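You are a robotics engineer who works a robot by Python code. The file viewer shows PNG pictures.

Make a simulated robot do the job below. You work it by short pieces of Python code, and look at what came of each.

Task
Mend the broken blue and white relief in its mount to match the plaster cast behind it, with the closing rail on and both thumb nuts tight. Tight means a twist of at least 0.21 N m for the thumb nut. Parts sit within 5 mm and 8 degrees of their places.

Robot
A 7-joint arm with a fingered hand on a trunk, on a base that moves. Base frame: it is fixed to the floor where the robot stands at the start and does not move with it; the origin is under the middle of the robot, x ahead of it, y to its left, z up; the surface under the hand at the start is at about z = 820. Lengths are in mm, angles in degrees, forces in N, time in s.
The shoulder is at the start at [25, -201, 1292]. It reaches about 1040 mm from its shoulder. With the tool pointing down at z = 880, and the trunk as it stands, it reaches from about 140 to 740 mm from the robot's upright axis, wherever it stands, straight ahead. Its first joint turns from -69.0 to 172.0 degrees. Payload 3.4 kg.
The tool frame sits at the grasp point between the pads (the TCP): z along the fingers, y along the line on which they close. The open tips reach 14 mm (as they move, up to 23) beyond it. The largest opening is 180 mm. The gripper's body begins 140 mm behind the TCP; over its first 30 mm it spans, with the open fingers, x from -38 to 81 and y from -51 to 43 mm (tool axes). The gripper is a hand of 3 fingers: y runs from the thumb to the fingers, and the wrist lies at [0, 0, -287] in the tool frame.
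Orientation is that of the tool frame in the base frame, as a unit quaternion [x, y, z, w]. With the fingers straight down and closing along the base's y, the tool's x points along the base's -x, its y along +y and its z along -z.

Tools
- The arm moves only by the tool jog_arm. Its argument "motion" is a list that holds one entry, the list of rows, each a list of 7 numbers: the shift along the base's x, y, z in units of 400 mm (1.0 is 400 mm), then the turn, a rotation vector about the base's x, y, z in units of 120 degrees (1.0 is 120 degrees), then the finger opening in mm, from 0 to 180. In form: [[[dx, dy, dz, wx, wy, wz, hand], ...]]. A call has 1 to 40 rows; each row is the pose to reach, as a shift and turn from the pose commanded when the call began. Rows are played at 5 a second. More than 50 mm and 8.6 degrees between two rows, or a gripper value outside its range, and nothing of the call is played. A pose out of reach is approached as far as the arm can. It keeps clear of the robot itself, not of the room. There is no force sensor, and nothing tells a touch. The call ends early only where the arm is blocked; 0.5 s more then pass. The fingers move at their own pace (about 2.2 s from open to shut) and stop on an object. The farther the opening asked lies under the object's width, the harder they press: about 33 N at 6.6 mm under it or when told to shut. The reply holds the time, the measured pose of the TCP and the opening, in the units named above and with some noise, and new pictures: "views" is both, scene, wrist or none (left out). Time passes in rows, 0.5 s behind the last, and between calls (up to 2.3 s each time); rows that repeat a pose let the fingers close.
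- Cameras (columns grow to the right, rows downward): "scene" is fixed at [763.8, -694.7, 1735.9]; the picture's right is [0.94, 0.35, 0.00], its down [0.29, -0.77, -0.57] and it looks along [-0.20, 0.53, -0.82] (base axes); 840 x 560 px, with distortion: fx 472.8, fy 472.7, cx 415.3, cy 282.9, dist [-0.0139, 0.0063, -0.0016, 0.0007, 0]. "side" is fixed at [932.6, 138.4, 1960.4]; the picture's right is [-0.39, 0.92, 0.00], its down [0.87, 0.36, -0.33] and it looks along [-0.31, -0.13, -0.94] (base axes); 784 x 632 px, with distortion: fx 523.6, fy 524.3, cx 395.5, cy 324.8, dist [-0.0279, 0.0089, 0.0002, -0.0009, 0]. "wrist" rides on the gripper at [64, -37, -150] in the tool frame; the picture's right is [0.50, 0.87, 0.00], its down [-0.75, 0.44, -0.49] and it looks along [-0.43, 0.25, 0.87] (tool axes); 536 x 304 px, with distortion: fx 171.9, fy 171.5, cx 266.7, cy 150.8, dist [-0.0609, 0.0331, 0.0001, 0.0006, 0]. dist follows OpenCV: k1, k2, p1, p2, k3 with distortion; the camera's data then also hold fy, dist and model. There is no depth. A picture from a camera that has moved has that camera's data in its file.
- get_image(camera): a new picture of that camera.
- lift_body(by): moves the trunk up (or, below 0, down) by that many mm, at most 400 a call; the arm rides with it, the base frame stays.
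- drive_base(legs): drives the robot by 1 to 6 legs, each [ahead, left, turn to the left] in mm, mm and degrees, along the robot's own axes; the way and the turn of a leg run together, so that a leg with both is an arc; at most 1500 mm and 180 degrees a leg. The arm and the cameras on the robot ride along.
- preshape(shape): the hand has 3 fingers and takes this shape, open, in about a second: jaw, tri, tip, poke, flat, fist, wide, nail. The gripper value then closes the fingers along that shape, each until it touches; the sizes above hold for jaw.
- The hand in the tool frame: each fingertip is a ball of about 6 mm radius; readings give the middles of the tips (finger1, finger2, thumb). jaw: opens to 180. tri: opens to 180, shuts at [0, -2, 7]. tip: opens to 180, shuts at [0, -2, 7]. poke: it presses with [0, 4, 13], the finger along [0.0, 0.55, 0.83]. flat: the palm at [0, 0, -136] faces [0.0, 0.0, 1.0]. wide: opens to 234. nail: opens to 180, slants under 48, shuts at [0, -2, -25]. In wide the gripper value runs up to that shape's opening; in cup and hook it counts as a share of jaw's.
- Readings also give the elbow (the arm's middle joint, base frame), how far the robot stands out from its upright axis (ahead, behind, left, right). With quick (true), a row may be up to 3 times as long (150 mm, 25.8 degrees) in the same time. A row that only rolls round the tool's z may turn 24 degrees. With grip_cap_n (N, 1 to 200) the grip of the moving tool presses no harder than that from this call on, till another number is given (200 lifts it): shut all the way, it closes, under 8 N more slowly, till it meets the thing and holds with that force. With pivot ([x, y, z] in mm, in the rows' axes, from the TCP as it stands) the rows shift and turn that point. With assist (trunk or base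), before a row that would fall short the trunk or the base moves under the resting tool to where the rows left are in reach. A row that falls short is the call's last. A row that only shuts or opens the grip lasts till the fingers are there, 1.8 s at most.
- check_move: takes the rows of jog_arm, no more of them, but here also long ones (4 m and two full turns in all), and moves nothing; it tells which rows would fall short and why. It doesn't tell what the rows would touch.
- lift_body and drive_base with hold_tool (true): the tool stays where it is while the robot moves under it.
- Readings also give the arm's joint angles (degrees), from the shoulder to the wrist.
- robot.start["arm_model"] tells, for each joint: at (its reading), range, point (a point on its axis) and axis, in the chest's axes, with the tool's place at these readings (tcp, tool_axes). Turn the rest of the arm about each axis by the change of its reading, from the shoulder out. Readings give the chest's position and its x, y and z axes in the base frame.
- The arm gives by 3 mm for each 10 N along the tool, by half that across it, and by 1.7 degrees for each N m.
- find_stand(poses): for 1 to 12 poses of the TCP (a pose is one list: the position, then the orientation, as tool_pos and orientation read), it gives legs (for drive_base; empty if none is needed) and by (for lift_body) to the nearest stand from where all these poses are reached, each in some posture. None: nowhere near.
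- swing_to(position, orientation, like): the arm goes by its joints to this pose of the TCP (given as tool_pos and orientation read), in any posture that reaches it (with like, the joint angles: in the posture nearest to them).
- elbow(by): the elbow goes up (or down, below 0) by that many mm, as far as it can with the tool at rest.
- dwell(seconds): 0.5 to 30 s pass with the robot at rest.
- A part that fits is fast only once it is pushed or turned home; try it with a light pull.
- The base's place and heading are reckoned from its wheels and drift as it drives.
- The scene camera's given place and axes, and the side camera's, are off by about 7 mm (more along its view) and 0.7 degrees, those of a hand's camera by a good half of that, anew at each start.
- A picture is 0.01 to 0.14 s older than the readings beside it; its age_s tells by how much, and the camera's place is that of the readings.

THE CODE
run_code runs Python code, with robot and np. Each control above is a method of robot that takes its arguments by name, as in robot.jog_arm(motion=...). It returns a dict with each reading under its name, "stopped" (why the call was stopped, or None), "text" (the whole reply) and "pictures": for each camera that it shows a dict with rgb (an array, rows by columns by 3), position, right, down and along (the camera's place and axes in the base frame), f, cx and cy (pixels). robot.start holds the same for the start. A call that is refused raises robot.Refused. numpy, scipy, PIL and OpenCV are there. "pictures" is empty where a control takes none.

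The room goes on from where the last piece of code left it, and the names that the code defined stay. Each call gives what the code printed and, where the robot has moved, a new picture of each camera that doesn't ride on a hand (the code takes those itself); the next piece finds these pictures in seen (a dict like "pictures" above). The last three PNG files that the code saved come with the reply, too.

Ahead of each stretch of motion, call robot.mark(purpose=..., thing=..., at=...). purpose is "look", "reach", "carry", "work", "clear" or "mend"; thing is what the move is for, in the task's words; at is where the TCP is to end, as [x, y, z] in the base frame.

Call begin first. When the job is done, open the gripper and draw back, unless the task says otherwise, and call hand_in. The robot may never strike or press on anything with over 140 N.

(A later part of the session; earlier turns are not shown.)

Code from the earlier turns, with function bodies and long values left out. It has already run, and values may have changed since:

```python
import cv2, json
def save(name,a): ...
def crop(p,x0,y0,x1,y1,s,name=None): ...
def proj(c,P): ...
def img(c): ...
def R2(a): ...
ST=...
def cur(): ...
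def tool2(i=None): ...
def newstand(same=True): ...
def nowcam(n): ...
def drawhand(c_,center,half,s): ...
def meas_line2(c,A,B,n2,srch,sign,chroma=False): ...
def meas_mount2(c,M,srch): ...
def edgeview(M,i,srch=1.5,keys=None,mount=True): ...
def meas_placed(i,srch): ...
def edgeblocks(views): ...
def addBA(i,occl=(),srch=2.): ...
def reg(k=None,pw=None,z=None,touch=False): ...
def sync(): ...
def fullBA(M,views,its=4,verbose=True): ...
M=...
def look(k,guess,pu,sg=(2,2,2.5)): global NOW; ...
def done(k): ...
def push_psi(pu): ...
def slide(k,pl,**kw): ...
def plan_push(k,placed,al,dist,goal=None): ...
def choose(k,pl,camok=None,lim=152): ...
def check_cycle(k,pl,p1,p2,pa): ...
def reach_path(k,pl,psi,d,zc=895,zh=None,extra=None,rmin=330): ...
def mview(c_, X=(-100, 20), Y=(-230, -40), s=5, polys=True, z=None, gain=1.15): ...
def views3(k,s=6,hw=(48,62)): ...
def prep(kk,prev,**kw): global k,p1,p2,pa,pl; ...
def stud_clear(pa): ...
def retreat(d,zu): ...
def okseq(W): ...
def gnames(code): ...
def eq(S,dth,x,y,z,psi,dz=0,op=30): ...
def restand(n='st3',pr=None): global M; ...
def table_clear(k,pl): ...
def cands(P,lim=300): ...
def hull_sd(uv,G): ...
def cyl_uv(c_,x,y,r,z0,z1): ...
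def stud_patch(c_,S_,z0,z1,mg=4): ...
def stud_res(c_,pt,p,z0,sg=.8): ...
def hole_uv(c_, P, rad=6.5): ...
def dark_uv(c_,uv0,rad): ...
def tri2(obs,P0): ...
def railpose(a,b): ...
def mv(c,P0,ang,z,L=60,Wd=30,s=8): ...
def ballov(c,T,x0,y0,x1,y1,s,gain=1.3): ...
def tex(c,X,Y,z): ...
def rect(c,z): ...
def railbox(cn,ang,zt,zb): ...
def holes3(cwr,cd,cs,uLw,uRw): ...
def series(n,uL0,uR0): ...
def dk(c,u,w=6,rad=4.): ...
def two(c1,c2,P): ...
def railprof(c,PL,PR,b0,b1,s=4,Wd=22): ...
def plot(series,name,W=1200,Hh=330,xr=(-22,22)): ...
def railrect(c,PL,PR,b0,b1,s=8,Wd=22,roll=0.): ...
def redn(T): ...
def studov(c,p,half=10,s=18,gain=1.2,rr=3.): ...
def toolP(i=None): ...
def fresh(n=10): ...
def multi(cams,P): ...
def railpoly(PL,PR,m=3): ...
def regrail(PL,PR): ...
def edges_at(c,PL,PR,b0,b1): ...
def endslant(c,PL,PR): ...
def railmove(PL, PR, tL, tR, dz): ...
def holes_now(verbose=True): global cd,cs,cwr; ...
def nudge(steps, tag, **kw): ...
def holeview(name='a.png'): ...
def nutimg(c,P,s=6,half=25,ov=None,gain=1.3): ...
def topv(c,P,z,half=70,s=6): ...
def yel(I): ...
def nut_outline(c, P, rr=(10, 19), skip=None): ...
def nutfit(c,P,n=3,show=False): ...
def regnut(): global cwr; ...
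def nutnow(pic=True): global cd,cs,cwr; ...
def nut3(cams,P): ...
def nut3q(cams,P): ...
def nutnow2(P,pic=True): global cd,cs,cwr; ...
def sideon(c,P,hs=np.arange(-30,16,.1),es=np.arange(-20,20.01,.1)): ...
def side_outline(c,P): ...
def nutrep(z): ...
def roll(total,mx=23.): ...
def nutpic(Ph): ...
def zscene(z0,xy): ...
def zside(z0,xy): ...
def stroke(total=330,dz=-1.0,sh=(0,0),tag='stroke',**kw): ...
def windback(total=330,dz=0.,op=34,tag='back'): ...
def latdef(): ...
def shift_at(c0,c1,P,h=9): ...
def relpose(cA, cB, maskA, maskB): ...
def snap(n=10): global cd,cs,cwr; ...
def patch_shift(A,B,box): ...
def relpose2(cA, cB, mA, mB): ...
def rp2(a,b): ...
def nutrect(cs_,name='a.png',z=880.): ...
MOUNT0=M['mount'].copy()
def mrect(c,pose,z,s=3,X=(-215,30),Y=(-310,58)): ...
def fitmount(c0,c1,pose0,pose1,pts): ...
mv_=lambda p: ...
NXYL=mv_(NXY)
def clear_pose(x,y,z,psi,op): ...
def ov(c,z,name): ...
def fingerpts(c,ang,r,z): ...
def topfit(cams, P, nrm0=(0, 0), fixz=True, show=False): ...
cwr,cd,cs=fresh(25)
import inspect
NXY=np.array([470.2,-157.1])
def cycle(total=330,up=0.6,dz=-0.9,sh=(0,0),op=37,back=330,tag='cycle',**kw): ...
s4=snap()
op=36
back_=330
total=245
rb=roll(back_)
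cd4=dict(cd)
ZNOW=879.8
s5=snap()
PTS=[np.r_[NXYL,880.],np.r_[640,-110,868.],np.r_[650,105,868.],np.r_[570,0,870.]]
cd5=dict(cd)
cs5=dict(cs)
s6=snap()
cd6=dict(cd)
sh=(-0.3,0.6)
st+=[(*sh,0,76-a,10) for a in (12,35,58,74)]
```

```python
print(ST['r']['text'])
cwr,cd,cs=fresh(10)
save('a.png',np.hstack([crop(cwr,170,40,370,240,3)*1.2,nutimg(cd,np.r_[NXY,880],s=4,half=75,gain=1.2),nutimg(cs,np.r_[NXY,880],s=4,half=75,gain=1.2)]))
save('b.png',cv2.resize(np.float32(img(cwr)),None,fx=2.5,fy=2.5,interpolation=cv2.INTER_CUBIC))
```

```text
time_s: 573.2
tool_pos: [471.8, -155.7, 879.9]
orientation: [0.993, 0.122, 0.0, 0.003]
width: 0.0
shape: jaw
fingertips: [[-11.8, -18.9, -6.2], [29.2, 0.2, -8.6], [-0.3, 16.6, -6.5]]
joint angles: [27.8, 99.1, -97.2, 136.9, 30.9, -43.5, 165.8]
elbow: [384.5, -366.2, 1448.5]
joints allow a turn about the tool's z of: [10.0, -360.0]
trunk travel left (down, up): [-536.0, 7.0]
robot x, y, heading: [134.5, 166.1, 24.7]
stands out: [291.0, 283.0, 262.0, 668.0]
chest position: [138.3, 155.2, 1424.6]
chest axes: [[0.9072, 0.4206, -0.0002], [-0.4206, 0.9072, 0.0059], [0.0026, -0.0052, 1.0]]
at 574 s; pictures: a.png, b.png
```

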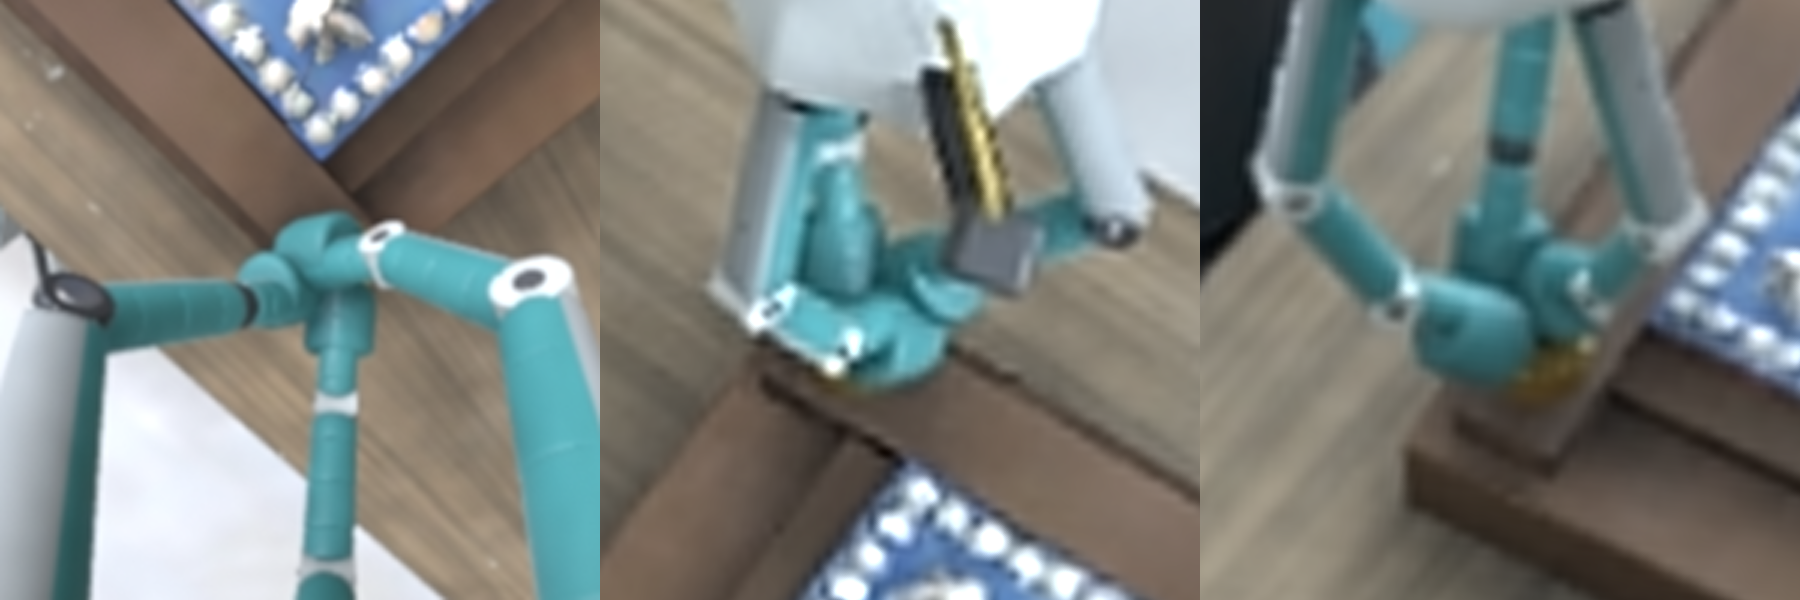

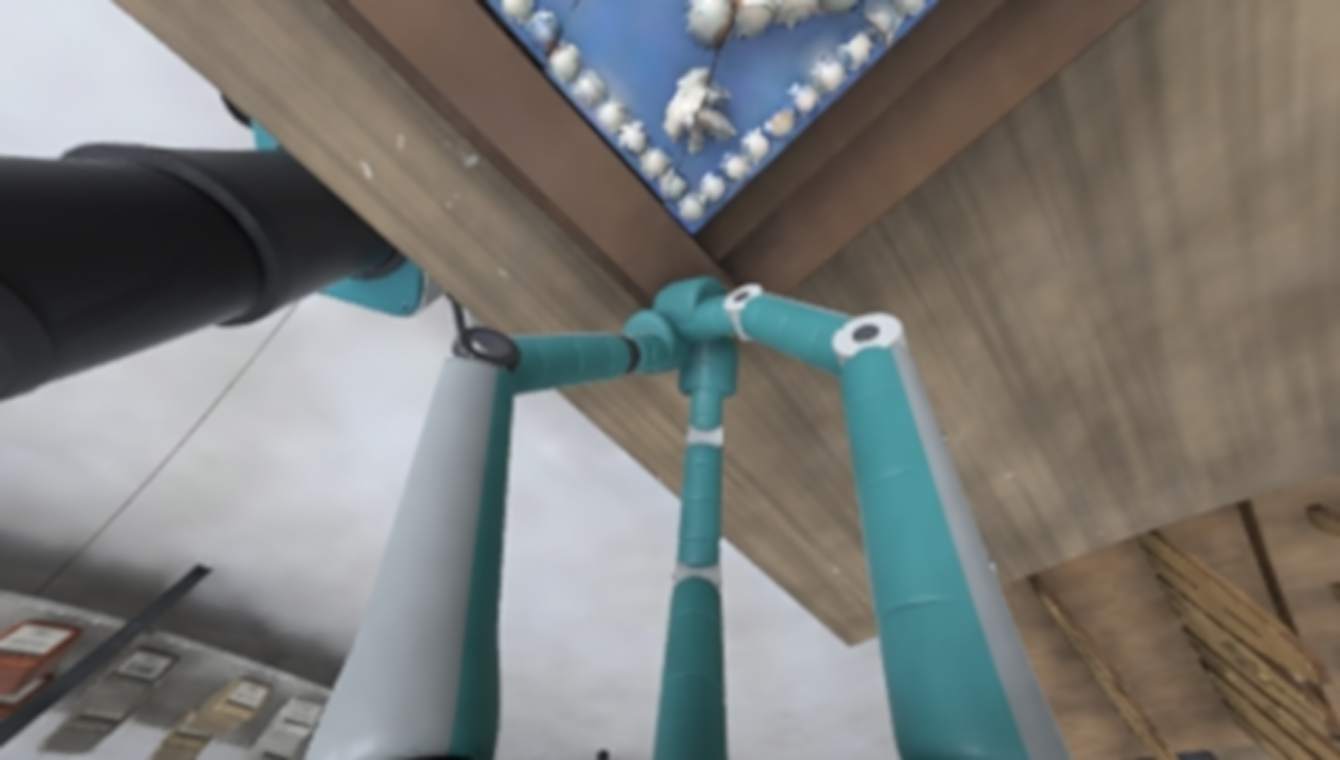

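```python
robot.mark(purpose="mend",thing="right thumb nut",at=[472,-155,945])
nudge([(0,0,8,0,10),(0,0,20,0,10),(0,0,36,0,10),(0,0,54,0,40),(0,0,66,0,40)],'lift off',grip_cap_n=12)
print(ST['r']['text'])
cwr,cd,cs=fresh(12)
save('a.png',np.hstack([crop(cwr,170,40,370,240,3)*1.2,nutimg(cd,np.r_[NXY,880],s=4,half=75,gain=1.2),nutimg(cs,np.r_[NXY,880],s=4,half=75,gain=1.2)]))
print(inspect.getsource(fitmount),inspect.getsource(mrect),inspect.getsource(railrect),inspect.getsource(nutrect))
```

```text
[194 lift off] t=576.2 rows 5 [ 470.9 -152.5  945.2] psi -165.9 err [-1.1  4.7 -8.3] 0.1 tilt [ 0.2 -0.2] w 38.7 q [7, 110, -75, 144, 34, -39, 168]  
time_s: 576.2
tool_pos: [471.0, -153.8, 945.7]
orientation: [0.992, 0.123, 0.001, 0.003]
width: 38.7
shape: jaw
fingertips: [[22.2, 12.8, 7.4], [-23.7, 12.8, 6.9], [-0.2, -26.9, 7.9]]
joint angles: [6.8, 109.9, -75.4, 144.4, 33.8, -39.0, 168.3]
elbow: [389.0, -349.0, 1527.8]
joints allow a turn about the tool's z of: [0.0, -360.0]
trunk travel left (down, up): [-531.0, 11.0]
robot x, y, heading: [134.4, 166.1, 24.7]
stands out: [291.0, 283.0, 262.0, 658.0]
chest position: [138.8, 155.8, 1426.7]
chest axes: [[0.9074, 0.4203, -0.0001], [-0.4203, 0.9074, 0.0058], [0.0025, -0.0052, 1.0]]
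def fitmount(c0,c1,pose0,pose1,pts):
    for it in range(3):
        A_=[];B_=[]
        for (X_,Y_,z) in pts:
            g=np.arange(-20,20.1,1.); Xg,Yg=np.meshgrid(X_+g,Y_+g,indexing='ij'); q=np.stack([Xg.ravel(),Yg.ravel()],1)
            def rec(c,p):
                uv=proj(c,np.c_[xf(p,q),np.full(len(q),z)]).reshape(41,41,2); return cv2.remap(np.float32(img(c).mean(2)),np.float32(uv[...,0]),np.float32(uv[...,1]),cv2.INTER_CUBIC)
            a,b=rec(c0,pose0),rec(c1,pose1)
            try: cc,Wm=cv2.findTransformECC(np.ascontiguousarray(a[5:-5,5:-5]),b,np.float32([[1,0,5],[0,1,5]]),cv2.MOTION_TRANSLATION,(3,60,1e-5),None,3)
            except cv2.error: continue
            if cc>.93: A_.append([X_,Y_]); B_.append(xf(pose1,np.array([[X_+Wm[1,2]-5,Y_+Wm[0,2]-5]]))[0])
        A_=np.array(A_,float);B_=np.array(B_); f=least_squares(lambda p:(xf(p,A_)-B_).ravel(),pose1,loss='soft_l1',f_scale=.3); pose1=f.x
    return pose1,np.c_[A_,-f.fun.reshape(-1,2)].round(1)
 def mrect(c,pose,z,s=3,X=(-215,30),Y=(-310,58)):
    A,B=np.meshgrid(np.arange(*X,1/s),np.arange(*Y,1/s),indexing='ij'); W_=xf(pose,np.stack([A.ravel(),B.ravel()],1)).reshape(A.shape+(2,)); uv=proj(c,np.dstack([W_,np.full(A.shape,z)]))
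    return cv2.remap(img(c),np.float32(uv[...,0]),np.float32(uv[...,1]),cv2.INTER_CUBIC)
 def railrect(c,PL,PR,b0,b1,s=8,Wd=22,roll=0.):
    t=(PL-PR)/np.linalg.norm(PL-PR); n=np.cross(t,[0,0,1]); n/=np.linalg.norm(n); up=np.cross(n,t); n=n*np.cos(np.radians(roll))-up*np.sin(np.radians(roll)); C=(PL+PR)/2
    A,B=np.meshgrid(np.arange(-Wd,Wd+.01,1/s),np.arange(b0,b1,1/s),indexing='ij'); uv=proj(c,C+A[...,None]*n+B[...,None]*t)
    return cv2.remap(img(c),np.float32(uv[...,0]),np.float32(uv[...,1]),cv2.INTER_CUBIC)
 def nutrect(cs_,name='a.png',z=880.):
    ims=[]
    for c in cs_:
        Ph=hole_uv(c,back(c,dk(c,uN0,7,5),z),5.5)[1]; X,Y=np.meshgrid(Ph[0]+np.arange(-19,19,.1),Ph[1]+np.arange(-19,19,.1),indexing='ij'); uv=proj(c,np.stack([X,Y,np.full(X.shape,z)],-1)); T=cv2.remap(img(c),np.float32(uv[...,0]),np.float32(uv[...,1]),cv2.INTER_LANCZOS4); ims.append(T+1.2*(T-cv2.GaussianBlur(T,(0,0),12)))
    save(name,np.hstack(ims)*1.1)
at 576 s; pictures: scene, side, a.png
```

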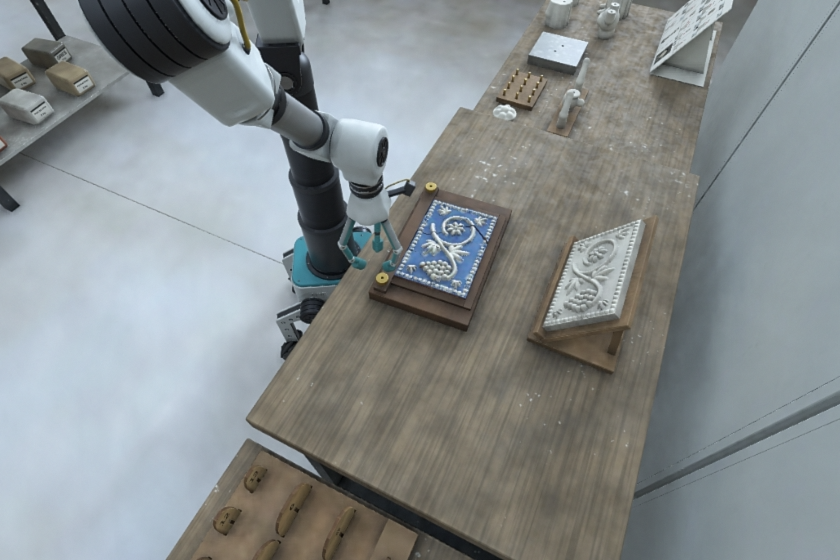

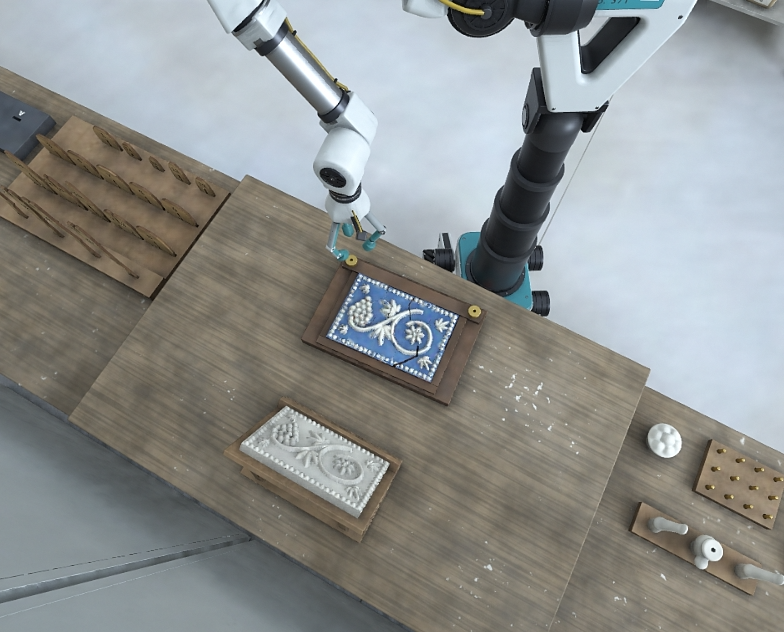

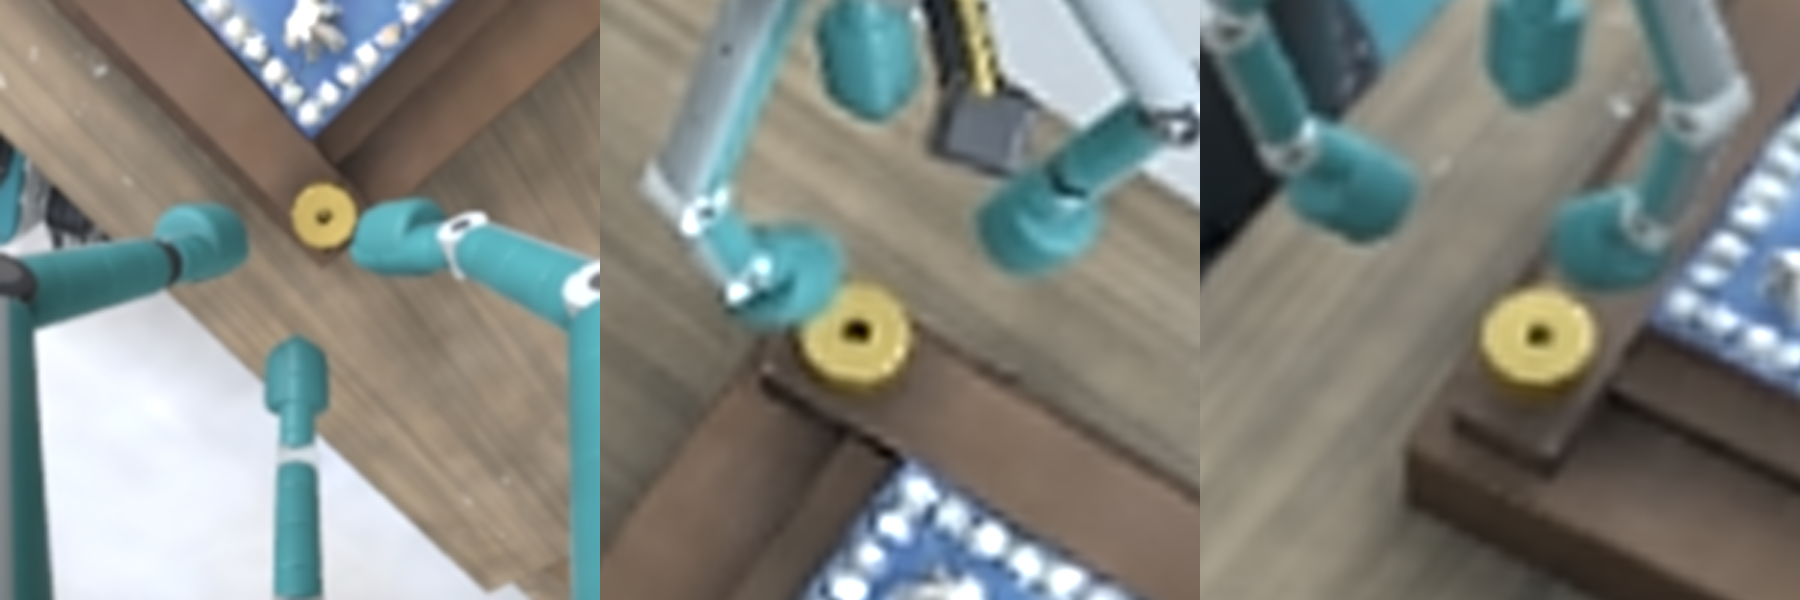

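```python
print(M['mount'],MOUNT0)
pose_old=np.array(M['mount'],float)
PR,res=nut3q([cd,cs],np.r_[484,-161,880.]); PL,res2=nut3q([cd,cs],np.r_[490,142,880.]); print('R',PR.round(2),res,'L',PL.round(2),res2)
PL0,_=nut3q([cd6,cs5],np.r_[NXYL,880.]); print('L before',PL0.round(2))
# guess from both nuts
a0=np.array([NXY,PL0[:2]]); a1=np.array([PR[:2],PL[:2]])
dth=np.degrees(np.arctan2(*(a1[1]-a1[0])[::-1])-np.arctan2(*(a0[1]-a0[0])[::-1]))
g=np.r_[R2(dth)@(pose_old[:2]-a0.mean(0))+a1.mean(0),pose_old[2]+dth]; print('guess',g.round(2))
pts=[(X,Y,868.) for X in (-150,-110,-70,-30) for Y in (-225,-185,-145,-105,-65,-25)]
pose_new,rs=fitmount(cd6,cd,pose_old,g,pts); print(pose_new.round(2)); print(rs)
save('a.png',np.vstack([mrect(cd6,pose_old,868.,s=3),mrect(cd,pose_new,868.,s=3)]))
```

```text
[672.15938058 109.5440063   -3.33948846] [667.40372574 105.86257669  -1.7547116 ]
R [ 483.44 -161.47  879.13] [ 0.02 -0.04  0.04  0.02] L [490.54 142.7  879.44] [ 0. -0.  0.  0.]
L before [487.99 146.91 879.2 ]
guess [675.92 111.96  -1.33]
[675.82 112.05  -1.31]
[[-150.  -185.     0.4   -0. ]
 [-150.  -145.     0.1    0.2]
 [-150.  -105.     0.3   -0.3]
 [-150.   -25.     0.    -0.1]
 [-110.  -225.     0.2    0. ]
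 [-110.  -185.    -0.3   -0.2]
 [-110.  -145.    -0.3   -0. ]
 [-110.  -105.    -0.2    0.2]
 [-110.   -65.    -0.2   -0. ]
 [-110.   -25.     0.3   -0. ]
 [ -70.  -225.    -0.     0.3]
 [ -70.  -185.     0.1    0.1]
 [ -70.  -145.    -0.1   -0. ]
 [ -70.  -105.    -0.1    0.2]
 [ -70.   -65.     0.2    0.1]
 [ -70.   -25.    -0.3    0.1]
 [ -30.  -225.    -0.1    0.2]
 [ -30.  -185.     0.1   -0.2]
 [ -30.  -145.    -0.1   -0.4]
 [ -30.  -105.    -0.1   -0.6]
 [ -30.   -65.    -0.     0.1]
 [ -30.   -25.     0.1   -0. ]]
at 576 s; pictures: a.png
```

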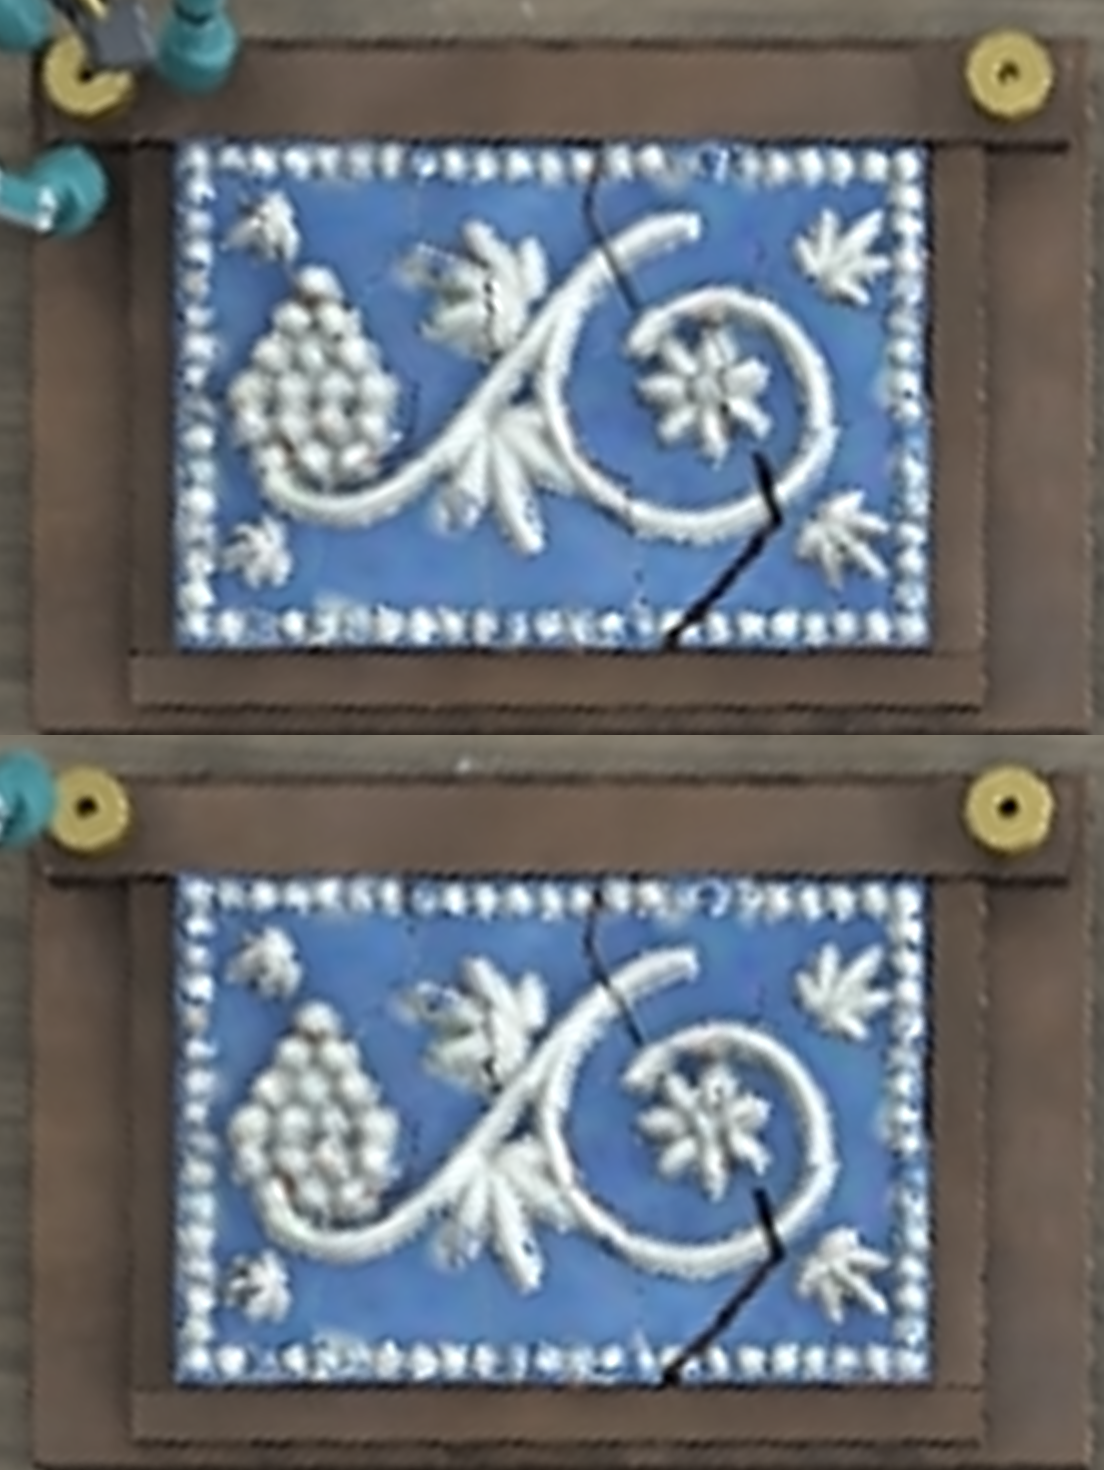

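```python
M['mount']=pose_new.copy(); NXY=PR[:2].copy(); NXYL=PL[:2].copy(); ZNOW=879.5
for k in range(3):
    cwr,cd,cs=fresh(16); cwr['vi']=cur()
    Ph=hole_uv(cwr,np.r_[NXY,ZNOW],5.5)[1]
    print(Ph.round(2),[np.round(x,2) for x in nutfit(cwr,Ph)[1:]],'side',[np.round(x,2) for x in nutfit(cd,np.r_[NXY,ZNOW])[1:]],'scene',[np.round(x,2) for x in nutfit(cs,np.r_[NXY,ZNOW])[1:]])
def rct(c,Ph):
    X,Y=np.meshgrid(Ph[0]+np.arange(-19,19,.1),Ph[1]+np.arange(-19,19,.1),indexing='ij'); uv=proj(c,np.stack([X,Y,np.full(X.shape,Ph[2])],-1)); T=cv2.remap(img(c),np.float32(uv[...,0]),np.float32(uv[...,1]),cv2.INTER_LANCZOS4); return T+1.2*(T-cv2.GaussianBlur(T,(0,0),12))
old=np.r_[470.2,-157.1,879.5]
save('a.png',np.hstack([rct(s,hole_uv(s,old,5.5)[1]) for s in (s4,s5,s6)]+[rct(cwr,Ph)])*1.1)
```

```text
[ 482.68 -159.86  879.5 ] [np.float64(13.74), np.float64(10.15), np.float64(0.11), np.float64(0.24), np.int64(97)] side [np.float64(13.41), np.float64(11.2), np.float64(0.03), np.float64(0.32), np.int64(90)] scene [np.float64(13.79), np.float64(8.68), np.float64(0.09), np.float64(0.24), np.int64(108)]
[ 482.68 -159.86  879.5 ] [np.float64(13.75), np.float64(10.18), np.float64(0.11), np.float64(0.24), np.int64(97)] side [np.float64(13.42), np.float64(9.9), np.float64(0.03), np.float64(0.32), np.int64(90)] scene [np.float64(13.79), np.float64(8.22), np.float64(0.09), np.float64(0.25), np.int64(108)]
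[ 482.68 -159.85  879.5 ] [np.float64(13.74), np.float64(10.34), np.float64(0.12), np.float64(0.24), np.int64(97)] side [np.float64(13.4), np.float64(10.77), np.float64(0.03), np.float64(0.32), np.int64(90)] scene [np.float64(13.79), np.float64(8.51), np.float64(0.09), np.float64(0.25), np.int64(108)]
at 576 s; pictures: a.png
```

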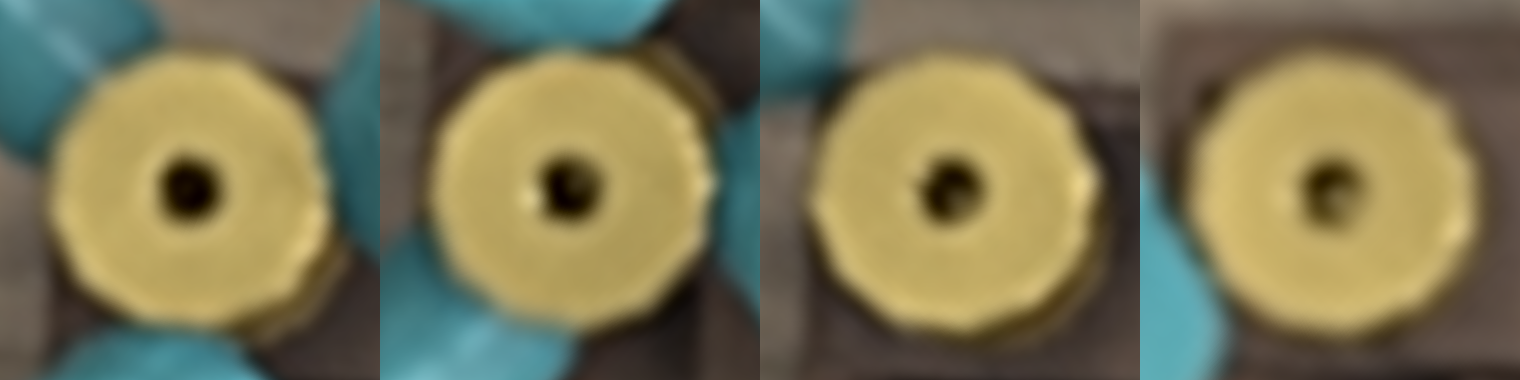

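```python
import time; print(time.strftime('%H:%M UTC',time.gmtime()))
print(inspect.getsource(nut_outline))
import matplotlib; matplotlib.use('Agg'); import matplotlib.pyplot as plt
fig,ax=plt.subplots(4,1,figsize=(14,10))
for a,(c,P0,nm) in zip(ax,[(s5,old,'191'),(s6,old,'192'),(cwr,np.r_[NXY,ZNOW],'194'),(cs,np.r_[NXY,ZNOW],'194 scene')]):
    P=nutfit(c,hole_uv(c,P0,5.5)[1])[0]; th,e,s,teal=nut_outline(c,P); ok=~teal&(s>.3)
    a.plot(np.degrees(th),np.where(ok,e,np.nan),'.-'); a.set_title(nm); a.set_xticks(np.arange(0,361,30)+5); a.grid(); a.set_ylim(12.8,14.8)
    out=[]
    for c0 in range(0,360,60):
        m=ok&(np.abs((np.degrees(th)-c0+180)%360-180)<=45)
        if m.sum()<20: out.append(None); continue
        t=(th[m]-np.radians(c0)+np.pi)%(2*np.pi)-np.pi; A=np.c_[np.ones(m.sum()),t,t*t,np.cos(12*th[m]),np.sin(12*th[m])]; x=np.linalg.lstsq(A,e[m],rcond=None)[0]
        out.append((round(float(np.degrees(np.arctan2(x[4],x[3]))/12%30),1),round(float(np.hypot(x[3],x[4])),2)))
    print(nm,out)
plt.tight_layout(); plt.savefig('a.png',dpi=80)
```

```text
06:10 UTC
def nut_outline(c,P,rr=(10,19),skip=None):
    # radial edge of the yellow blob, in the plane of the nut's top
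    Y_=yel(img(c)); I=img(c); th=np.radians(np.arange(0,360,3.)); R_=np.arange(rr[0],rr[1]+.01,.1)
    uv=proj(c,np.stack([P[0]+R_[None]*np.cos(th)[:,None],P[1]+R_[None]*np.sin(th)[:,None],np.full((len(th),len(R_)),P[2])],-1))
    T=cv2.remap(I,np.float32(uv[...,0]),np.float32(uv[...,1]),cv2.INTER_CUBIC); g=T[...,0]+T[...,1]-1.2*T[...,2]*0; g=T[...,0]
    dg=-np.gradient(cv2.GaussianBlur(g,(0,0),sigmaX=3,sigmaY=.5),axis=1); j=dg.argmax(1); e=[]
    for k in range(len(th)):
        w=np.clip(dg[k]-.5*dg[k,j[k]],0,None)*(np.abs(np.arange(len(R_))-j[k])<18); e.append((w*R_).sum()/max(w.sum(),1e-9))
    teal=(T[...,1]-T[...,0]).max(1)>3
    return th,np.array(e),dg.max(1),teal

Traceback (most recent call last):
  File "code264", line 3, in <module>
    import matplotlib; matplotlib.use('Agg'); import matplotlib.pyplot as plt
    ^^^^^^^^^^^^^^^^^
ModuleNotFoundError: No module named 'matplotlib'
at 576 s; pictures: none, as the robot has not moved
```

```python
canvas=np.full((880,1480,3),255,np.uint8)
for k,(c,P0,nm) in enumerate([(s5,old,'191'),(s6,old,'192'),(cwr,np.r_[NXY,ZNOW],'194'),(cs,np.r_[NXY,ZNOW],'194 scene')]):
    P=nutfit(c,hole_uv(c,P0,5.5)[1])[0]; th,e,s,teal=nut_outline(c,P); ok=~teal&(s>.3)
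    off=5 if k<2 else 7
    for g_ in range(0,360,30): cv2.line(canvas,(20+4*(g_+off),220*k),(20+4*(g_+off),220*k+215),(200,200,200),1)
    for i in range(len(th)-1):
        if ok[i] and ok[i+1]: cv2.line(canvas,(int(20+4*np.degrees(th[i])),int(220*k+110-(e[i]-13.75)*130)),(int(20+4*np.degrees(th[i+1])),int(220*k+110-(e[i+1]-13.75)*130)),(0,0,0),2)
    out=[]
    for c0 in range(0,360,60):
        m=ok&(np.abs((np.degrees(th)-c0+180)%360-180)<=45)
        if m.sum()<20: out.append(None); continue
        t=(th[m]-np.radians(c0)+np.pi)%(2*np.pi)-np.pi; A=np.c_[np.ones(m.sum()),t,t*t,np.cos(12*th[m]),np.sin(12*th[m])]; x=np.linalg.lstsq(A,e[m],rcond=None)[0]
        out.append((round(float(np.degrees(np.arctan2(x[4],x[3]))/12%30),1),round(float(np.hypot(x[3],x[4])),2)))
    print(nm,out)
from PIL import Image; Image.fromarray(canvas).save('a.png')
```

```text
191 [None, None, None, None, (4.9, 0.09), None]
192 [(5.8, 0.19), (6.6, 0.14), (7.4, 0.28), (8.3, 0.14), (3.3, 0.18), (3.8, 0.17)]
194 [(9.4, 0.09), (15.5, 0.06), (8.8, 0.17), (13.1, 0.07), (12.4, 0.08), None]
194 scene [(10.1, 0.1), None, (7.8, 0.08), (10.2, 0.07), (6.6, 0.11), (7.6, 0.15)]
at 576 s; pictures: a.png
```

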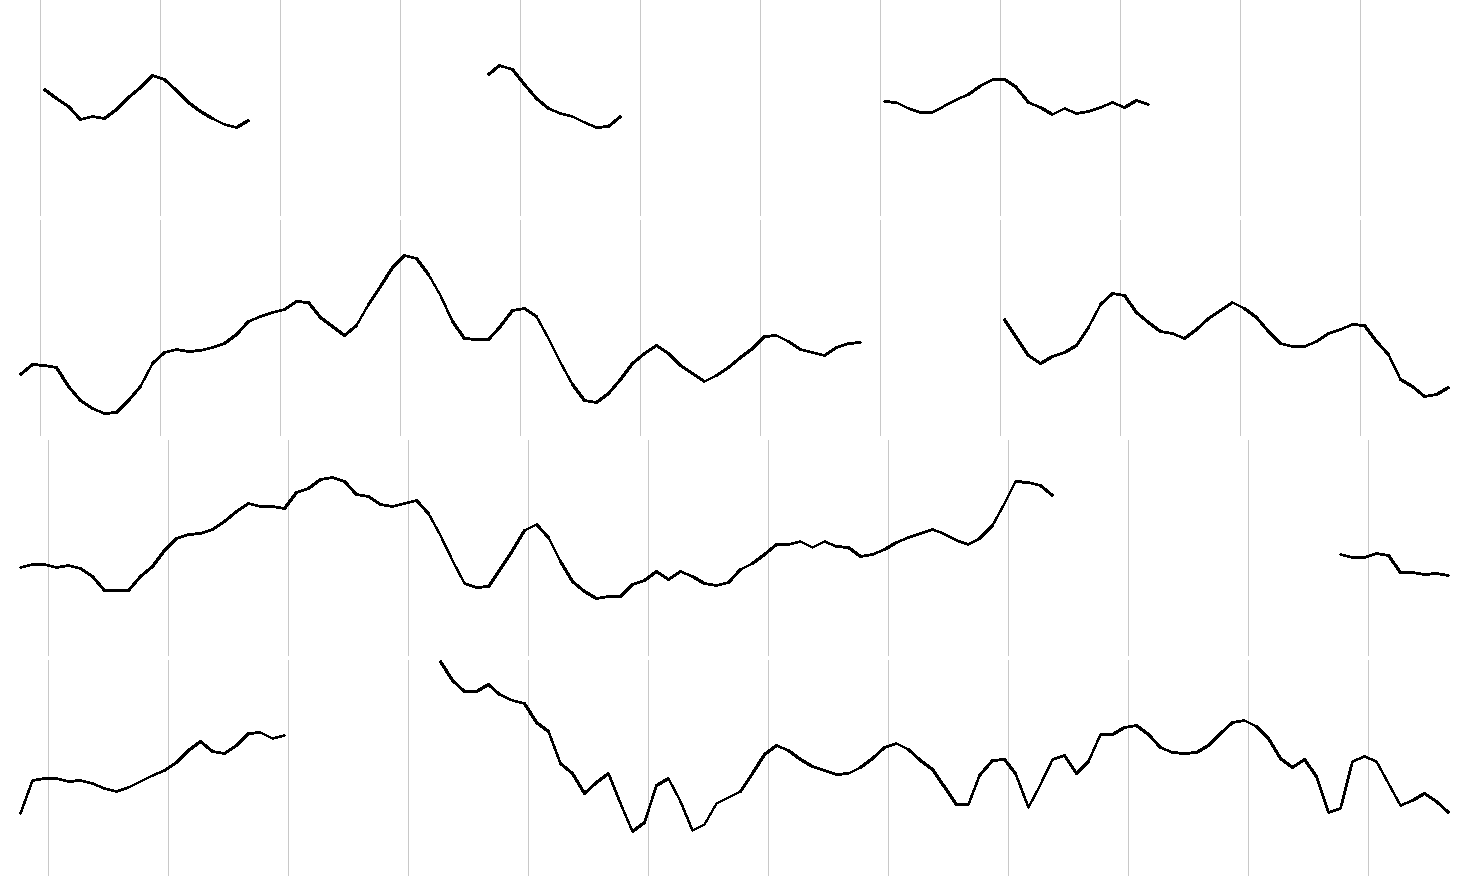

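```python
t2,z2=tool2(); Ph=hole_uv(cwr,np.r_[NXY,ZNOW],5.5)[1]; d=Ph[:2]-t2[:2]; dz=878.2-z2; dpsi=-66-t2[2]; print(t2,z2,d,dz,dpsi)
n=14; s_=np.arange(1,n+1)/n
wts=np.r_[.45,.85,np.ones(n-4),.8,.35]; fr=np.cumsum(wts)/wts.sum(); print(np.diff(np.r_[0,fr*dpsi]).max())
sm=lambda x:(lambda u:u*u*(3-2*u))(np.clip(x,0,1))
st=[(*(d*sm(s/.55)),dz*sm(s),dpsi*f,38) for s,f in zip(s_,fr)]
print(np.round(st,1))
robot.mark(purpose="mend",thing="right thumb nut",at=[484,-156,878])
nudge(st,'back to R')
s8=snap(); Ph=hole_uv(cwr,np.r_[NXY,ZNOW],5.5)[1]; print(Ph,tool2()); nutpic(np.r_[NXY,ZNOW])
```

```text
[ 469.76667787 -156.48653901 -165.75962976] 945.2072332975664 [12.90865675 -3.36761908] -67.00723329756636 99.75962975951259
8.012821667430735
[[  0.6  -0.2  -1.    3.6  38. ]
 [  2.2  -0.6  -3.7  10.4  38. ]
 [  4.4  -1.1  -7.9  18.4  38. ]
 [  6.8  -1.8 -13.3  26.4  38. ]
 [  9.3  -2.4 -19.5  34.5  38. ]
 [ 11.3  -2.9 -26.4  42.5  38. ]
 [ 12.6  -3.3 -33.5  50.5  38. ]
 [ 12.9  -3.4 -40.6  58.5  38. ]
 [ 12.9  -3.4 -47.5  66.5  38. ]
 [ 12.9  -3.4 -53.7  74.5  38. ]
 [ 12.9  -3.4 -59.1  82.5  38. ]
 [ 12.9  -3.4 -63.3  90.5  38. ]
 [ 12.9  -3.4 -66.   97.   38. ]
 [ 12.9  -3.4 -67.   99.8  38. ]]
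[195 back to R] t=579.4 rows 14 [ 484.1 -156.3  877.4] psi -66.5 err [ 0.3 -0.4 -0.8] -0.4 tilt [-0.2  0.3] w 36.8 q [-20, 103, -54, 134, 27, -34, 76]  
   j7 76.5 q [-19.9, 103.2, -54.5, 134.0, 26.8, -34.1] px [268.78 139.45] ph 7.8 amp 0.15 tips [[21.9, 12.2, 7.0], [-22.6, 13.0, 6.7], [-0.4, -24.8, 7.8]] lat [-0.4  0.  -0.4] chest [139.5, 155.0, 1424.3]
[ 482.47235529 -160.64150398  879.5       ] (array([ 482.82790966, -160.08058438,  -66.39686356]), np.float64(877.7455452374304))
at 579 s; pictures: scene, side, a.png
```

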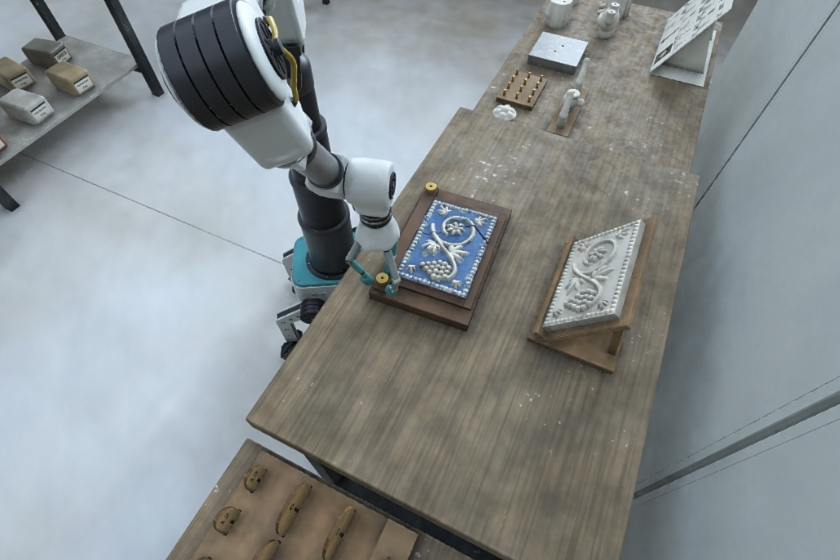

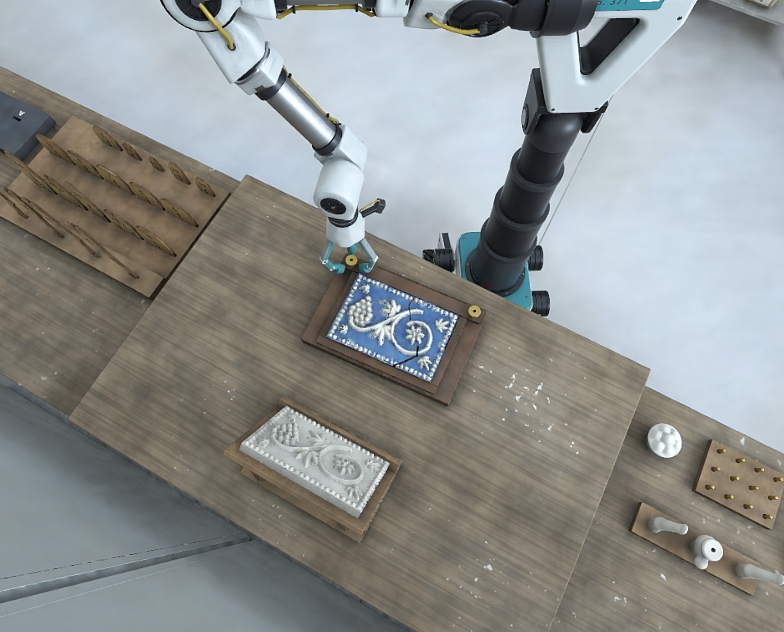

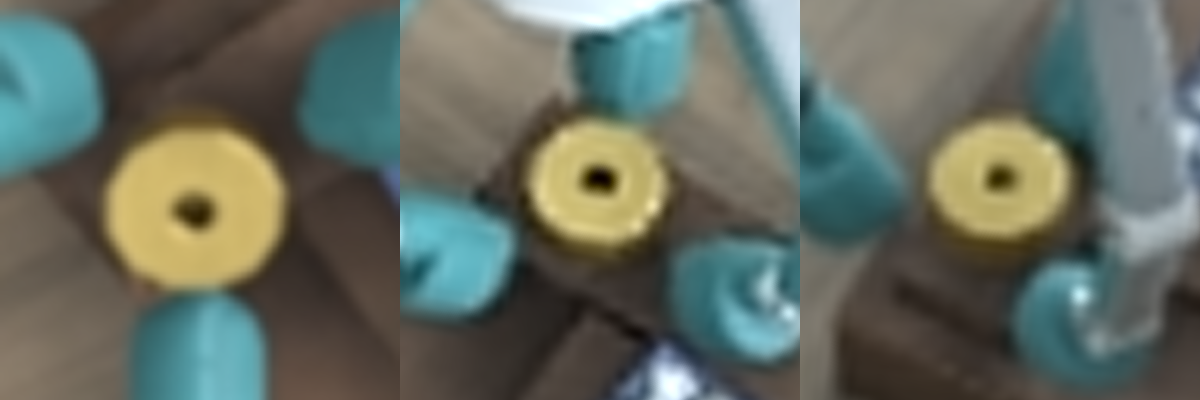

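```python
robot.mark(purpose="work",thing="right thumb nut",at=[484,-156,878])
sh=(-0.2,-0.5)
nudge([(*sh,0,0,35),(*sh,0,0,14)]+[(*sh,0,-a,14) for a in (8,23,30)],'snug1',grip_cap_n=12)
s9=snap(); print(tool2()); nutpic(np.r_[NXY,ZNOW]); cd9=dict(cd)
```

```text
[196 snug1] t=581.5 rows 5 [ 483.4 -156.7  877.4] psi -95.7 err [-0.4 -0.1 -0.3] 0.83 tilt [0.1 0.3] w 24.9 q [-13, 102, -61, 134, 28, -36, 103]  
   j7 103.3 q [-12.7, 101.6, -60.6, 134.2, 27.8, -35.9] px [269.33 140.83] ph 7.8 amp 0.13 tips [[15.6, 3.4, 6.8], [-11.8, 12.7, 5.1], [0.0, -15.5, 6.0]] lat [-4.9 -5.1  0. ] chest [139.3, 155.2, 1424.3]
(array([ 482.46752506, -160.60958021,  -95.56862664]), np.float64(877.6127540856706))
at 581 s; pictures: scene, side, a.png
```

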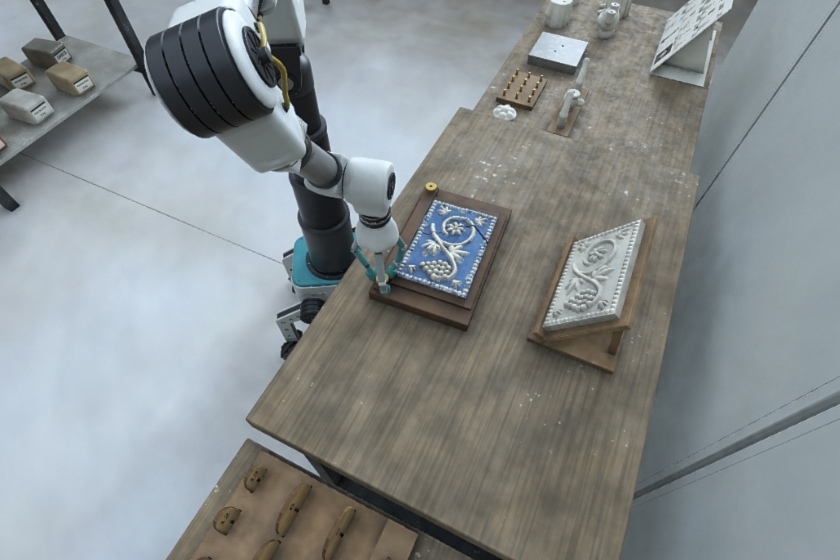

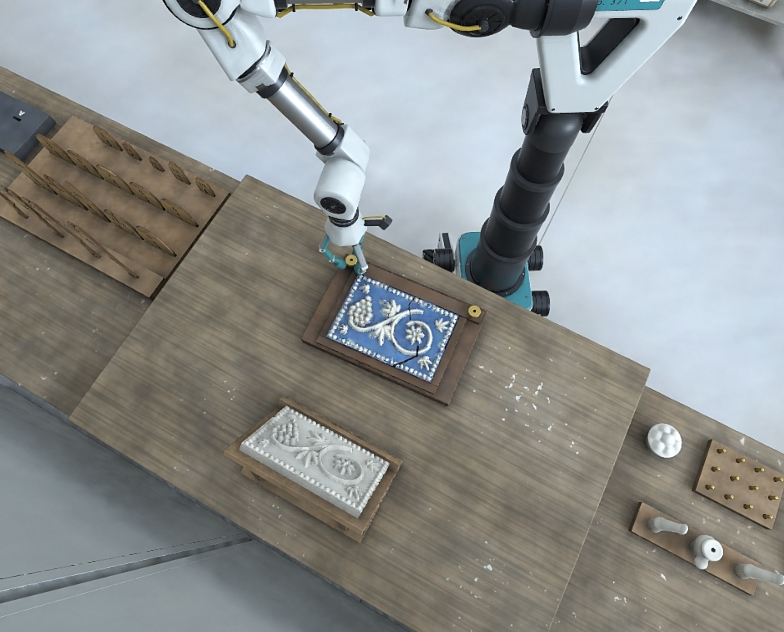

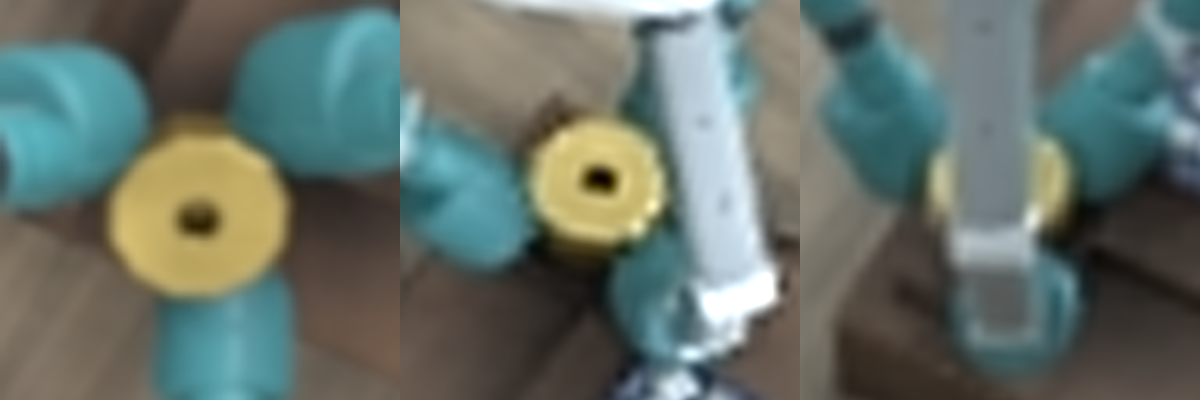

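```python
st=[(0,-0.1,0,0,10)]+[(0,-0.1,0,-a,10) for a in (12,35,54)]+[(0,-0.1,0,-54,44)]
nudge(st,'snug2',grip_cap_n=27)
s10=snap(); print(tool2()); nutpic(np.r_[NXY,ZNOW])
try: print([shift_at(cd9,cd,p) for p in PTS])
except Exception as e: print('shift failed',e)
```

```text
[197 snug2] t=583.6 rows 5 [ 484.5 -157.4  876.7] psi -150.0 err [ 0.9 -0.6 -0.9] -0.28 tilt [ 0.1 -0.2] w 46.1 q [-2, 100, -69, 135, 30, -39, 154]  
   j7 153.9 q [-2.5, 100.1, -68.7, 134.6, 30.4, -38.6] px [268.86 139.51] ph 7.0 amp 0.13 tips [[25.6, 14.9, 7.1], [-23.4, 14.7, 7.1], [0.0, -28.9, 7.2]] lat [ 0.1 -1.   0. ] chest [139.2, 155.1, 1424.3]
(array([ 482.86932002, -160.99347856, -149.84366786]), np.float64(877.2269532909912))
[(array([ 0.02, -0.06]), 0.998), (array([ 0.06, -0.08]), 0.985), (array([ 0.07, -0.03]), 0.996), (array([-0.12,  0.04]), 0.996)]
at 584 s; pictures: scene, side, a.png
```

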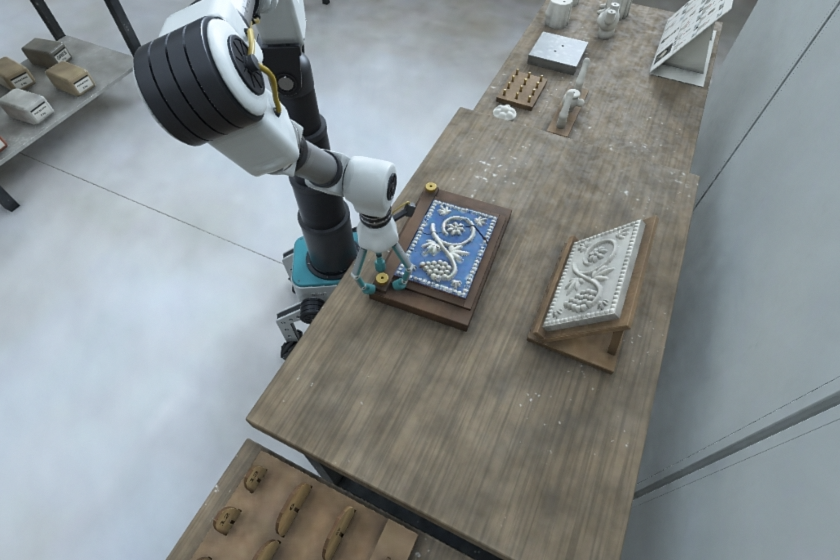

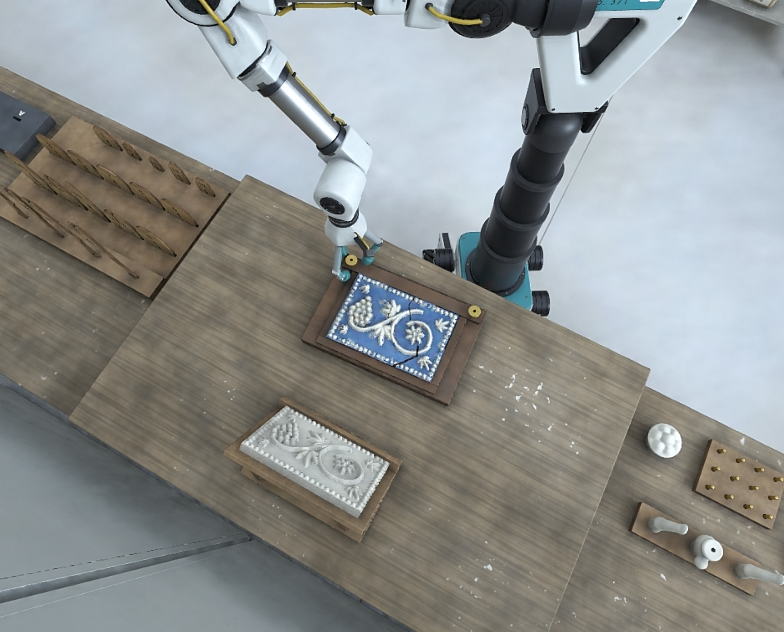

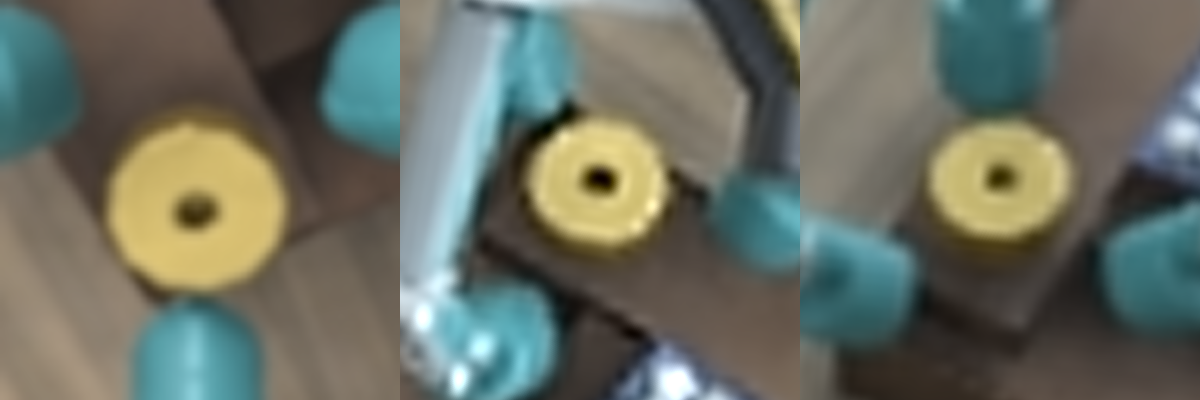

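```python
p0=ST['pos'].copy()
st=[(0,0,6,0,44),(0,0,22,0,44),(-1,-1,48,3,48),(-7,-7,78,9,58),(-17,-18,106,16,70),(-28,-31,127,23,80),(-37,-41,139,28,85),(-40,-45,143,30,85)]
robot.mark(purpose="clear",thing="right thumb nut",at=[float(round(x)) for x in p0+np.array(st[-1][:3])])
nudge(st,'clear')
cwr,cd,cs=fresh(16)
PR,res=nut3q([cd,cs],np.r_[NXY,879.5]); PL,res2=nut3q([cd,cs],np.r_[NXYL,879.5]); print('R',PR.round(2),'L',PL.round(2))
save('a.png',np.vstack([mrect(cd,M['mount'],868.,s=3,Y=(-320,68)),mrect(cs,M['mount'],868.,s=3,Y=(-320,68))]))
save('b.png',np.hstack([crop(cs,350,160,680,390,3),crop(cd,215,240,515,550,690/310)])[:690] if False else crop(cs,350,160,680,390,4))
save('c.png',crop(cd,215,240,515,550,4))
```

```text
[198 clear] t=585.8 rows 8 [ 443.9 -203.6 1020.5] psi -120.3 err [-0.  -1.7  0.2] -0.29 tilt [-0.  -0.2] w 84.1 q [-9, 134, -77, 145, 3, -12, 151]  
R [ 483.55 -161.84  879.69] L [490.58 142.68 879.44]
at 586 s; pictures: scene, side, a.png, b.png, c.png
```

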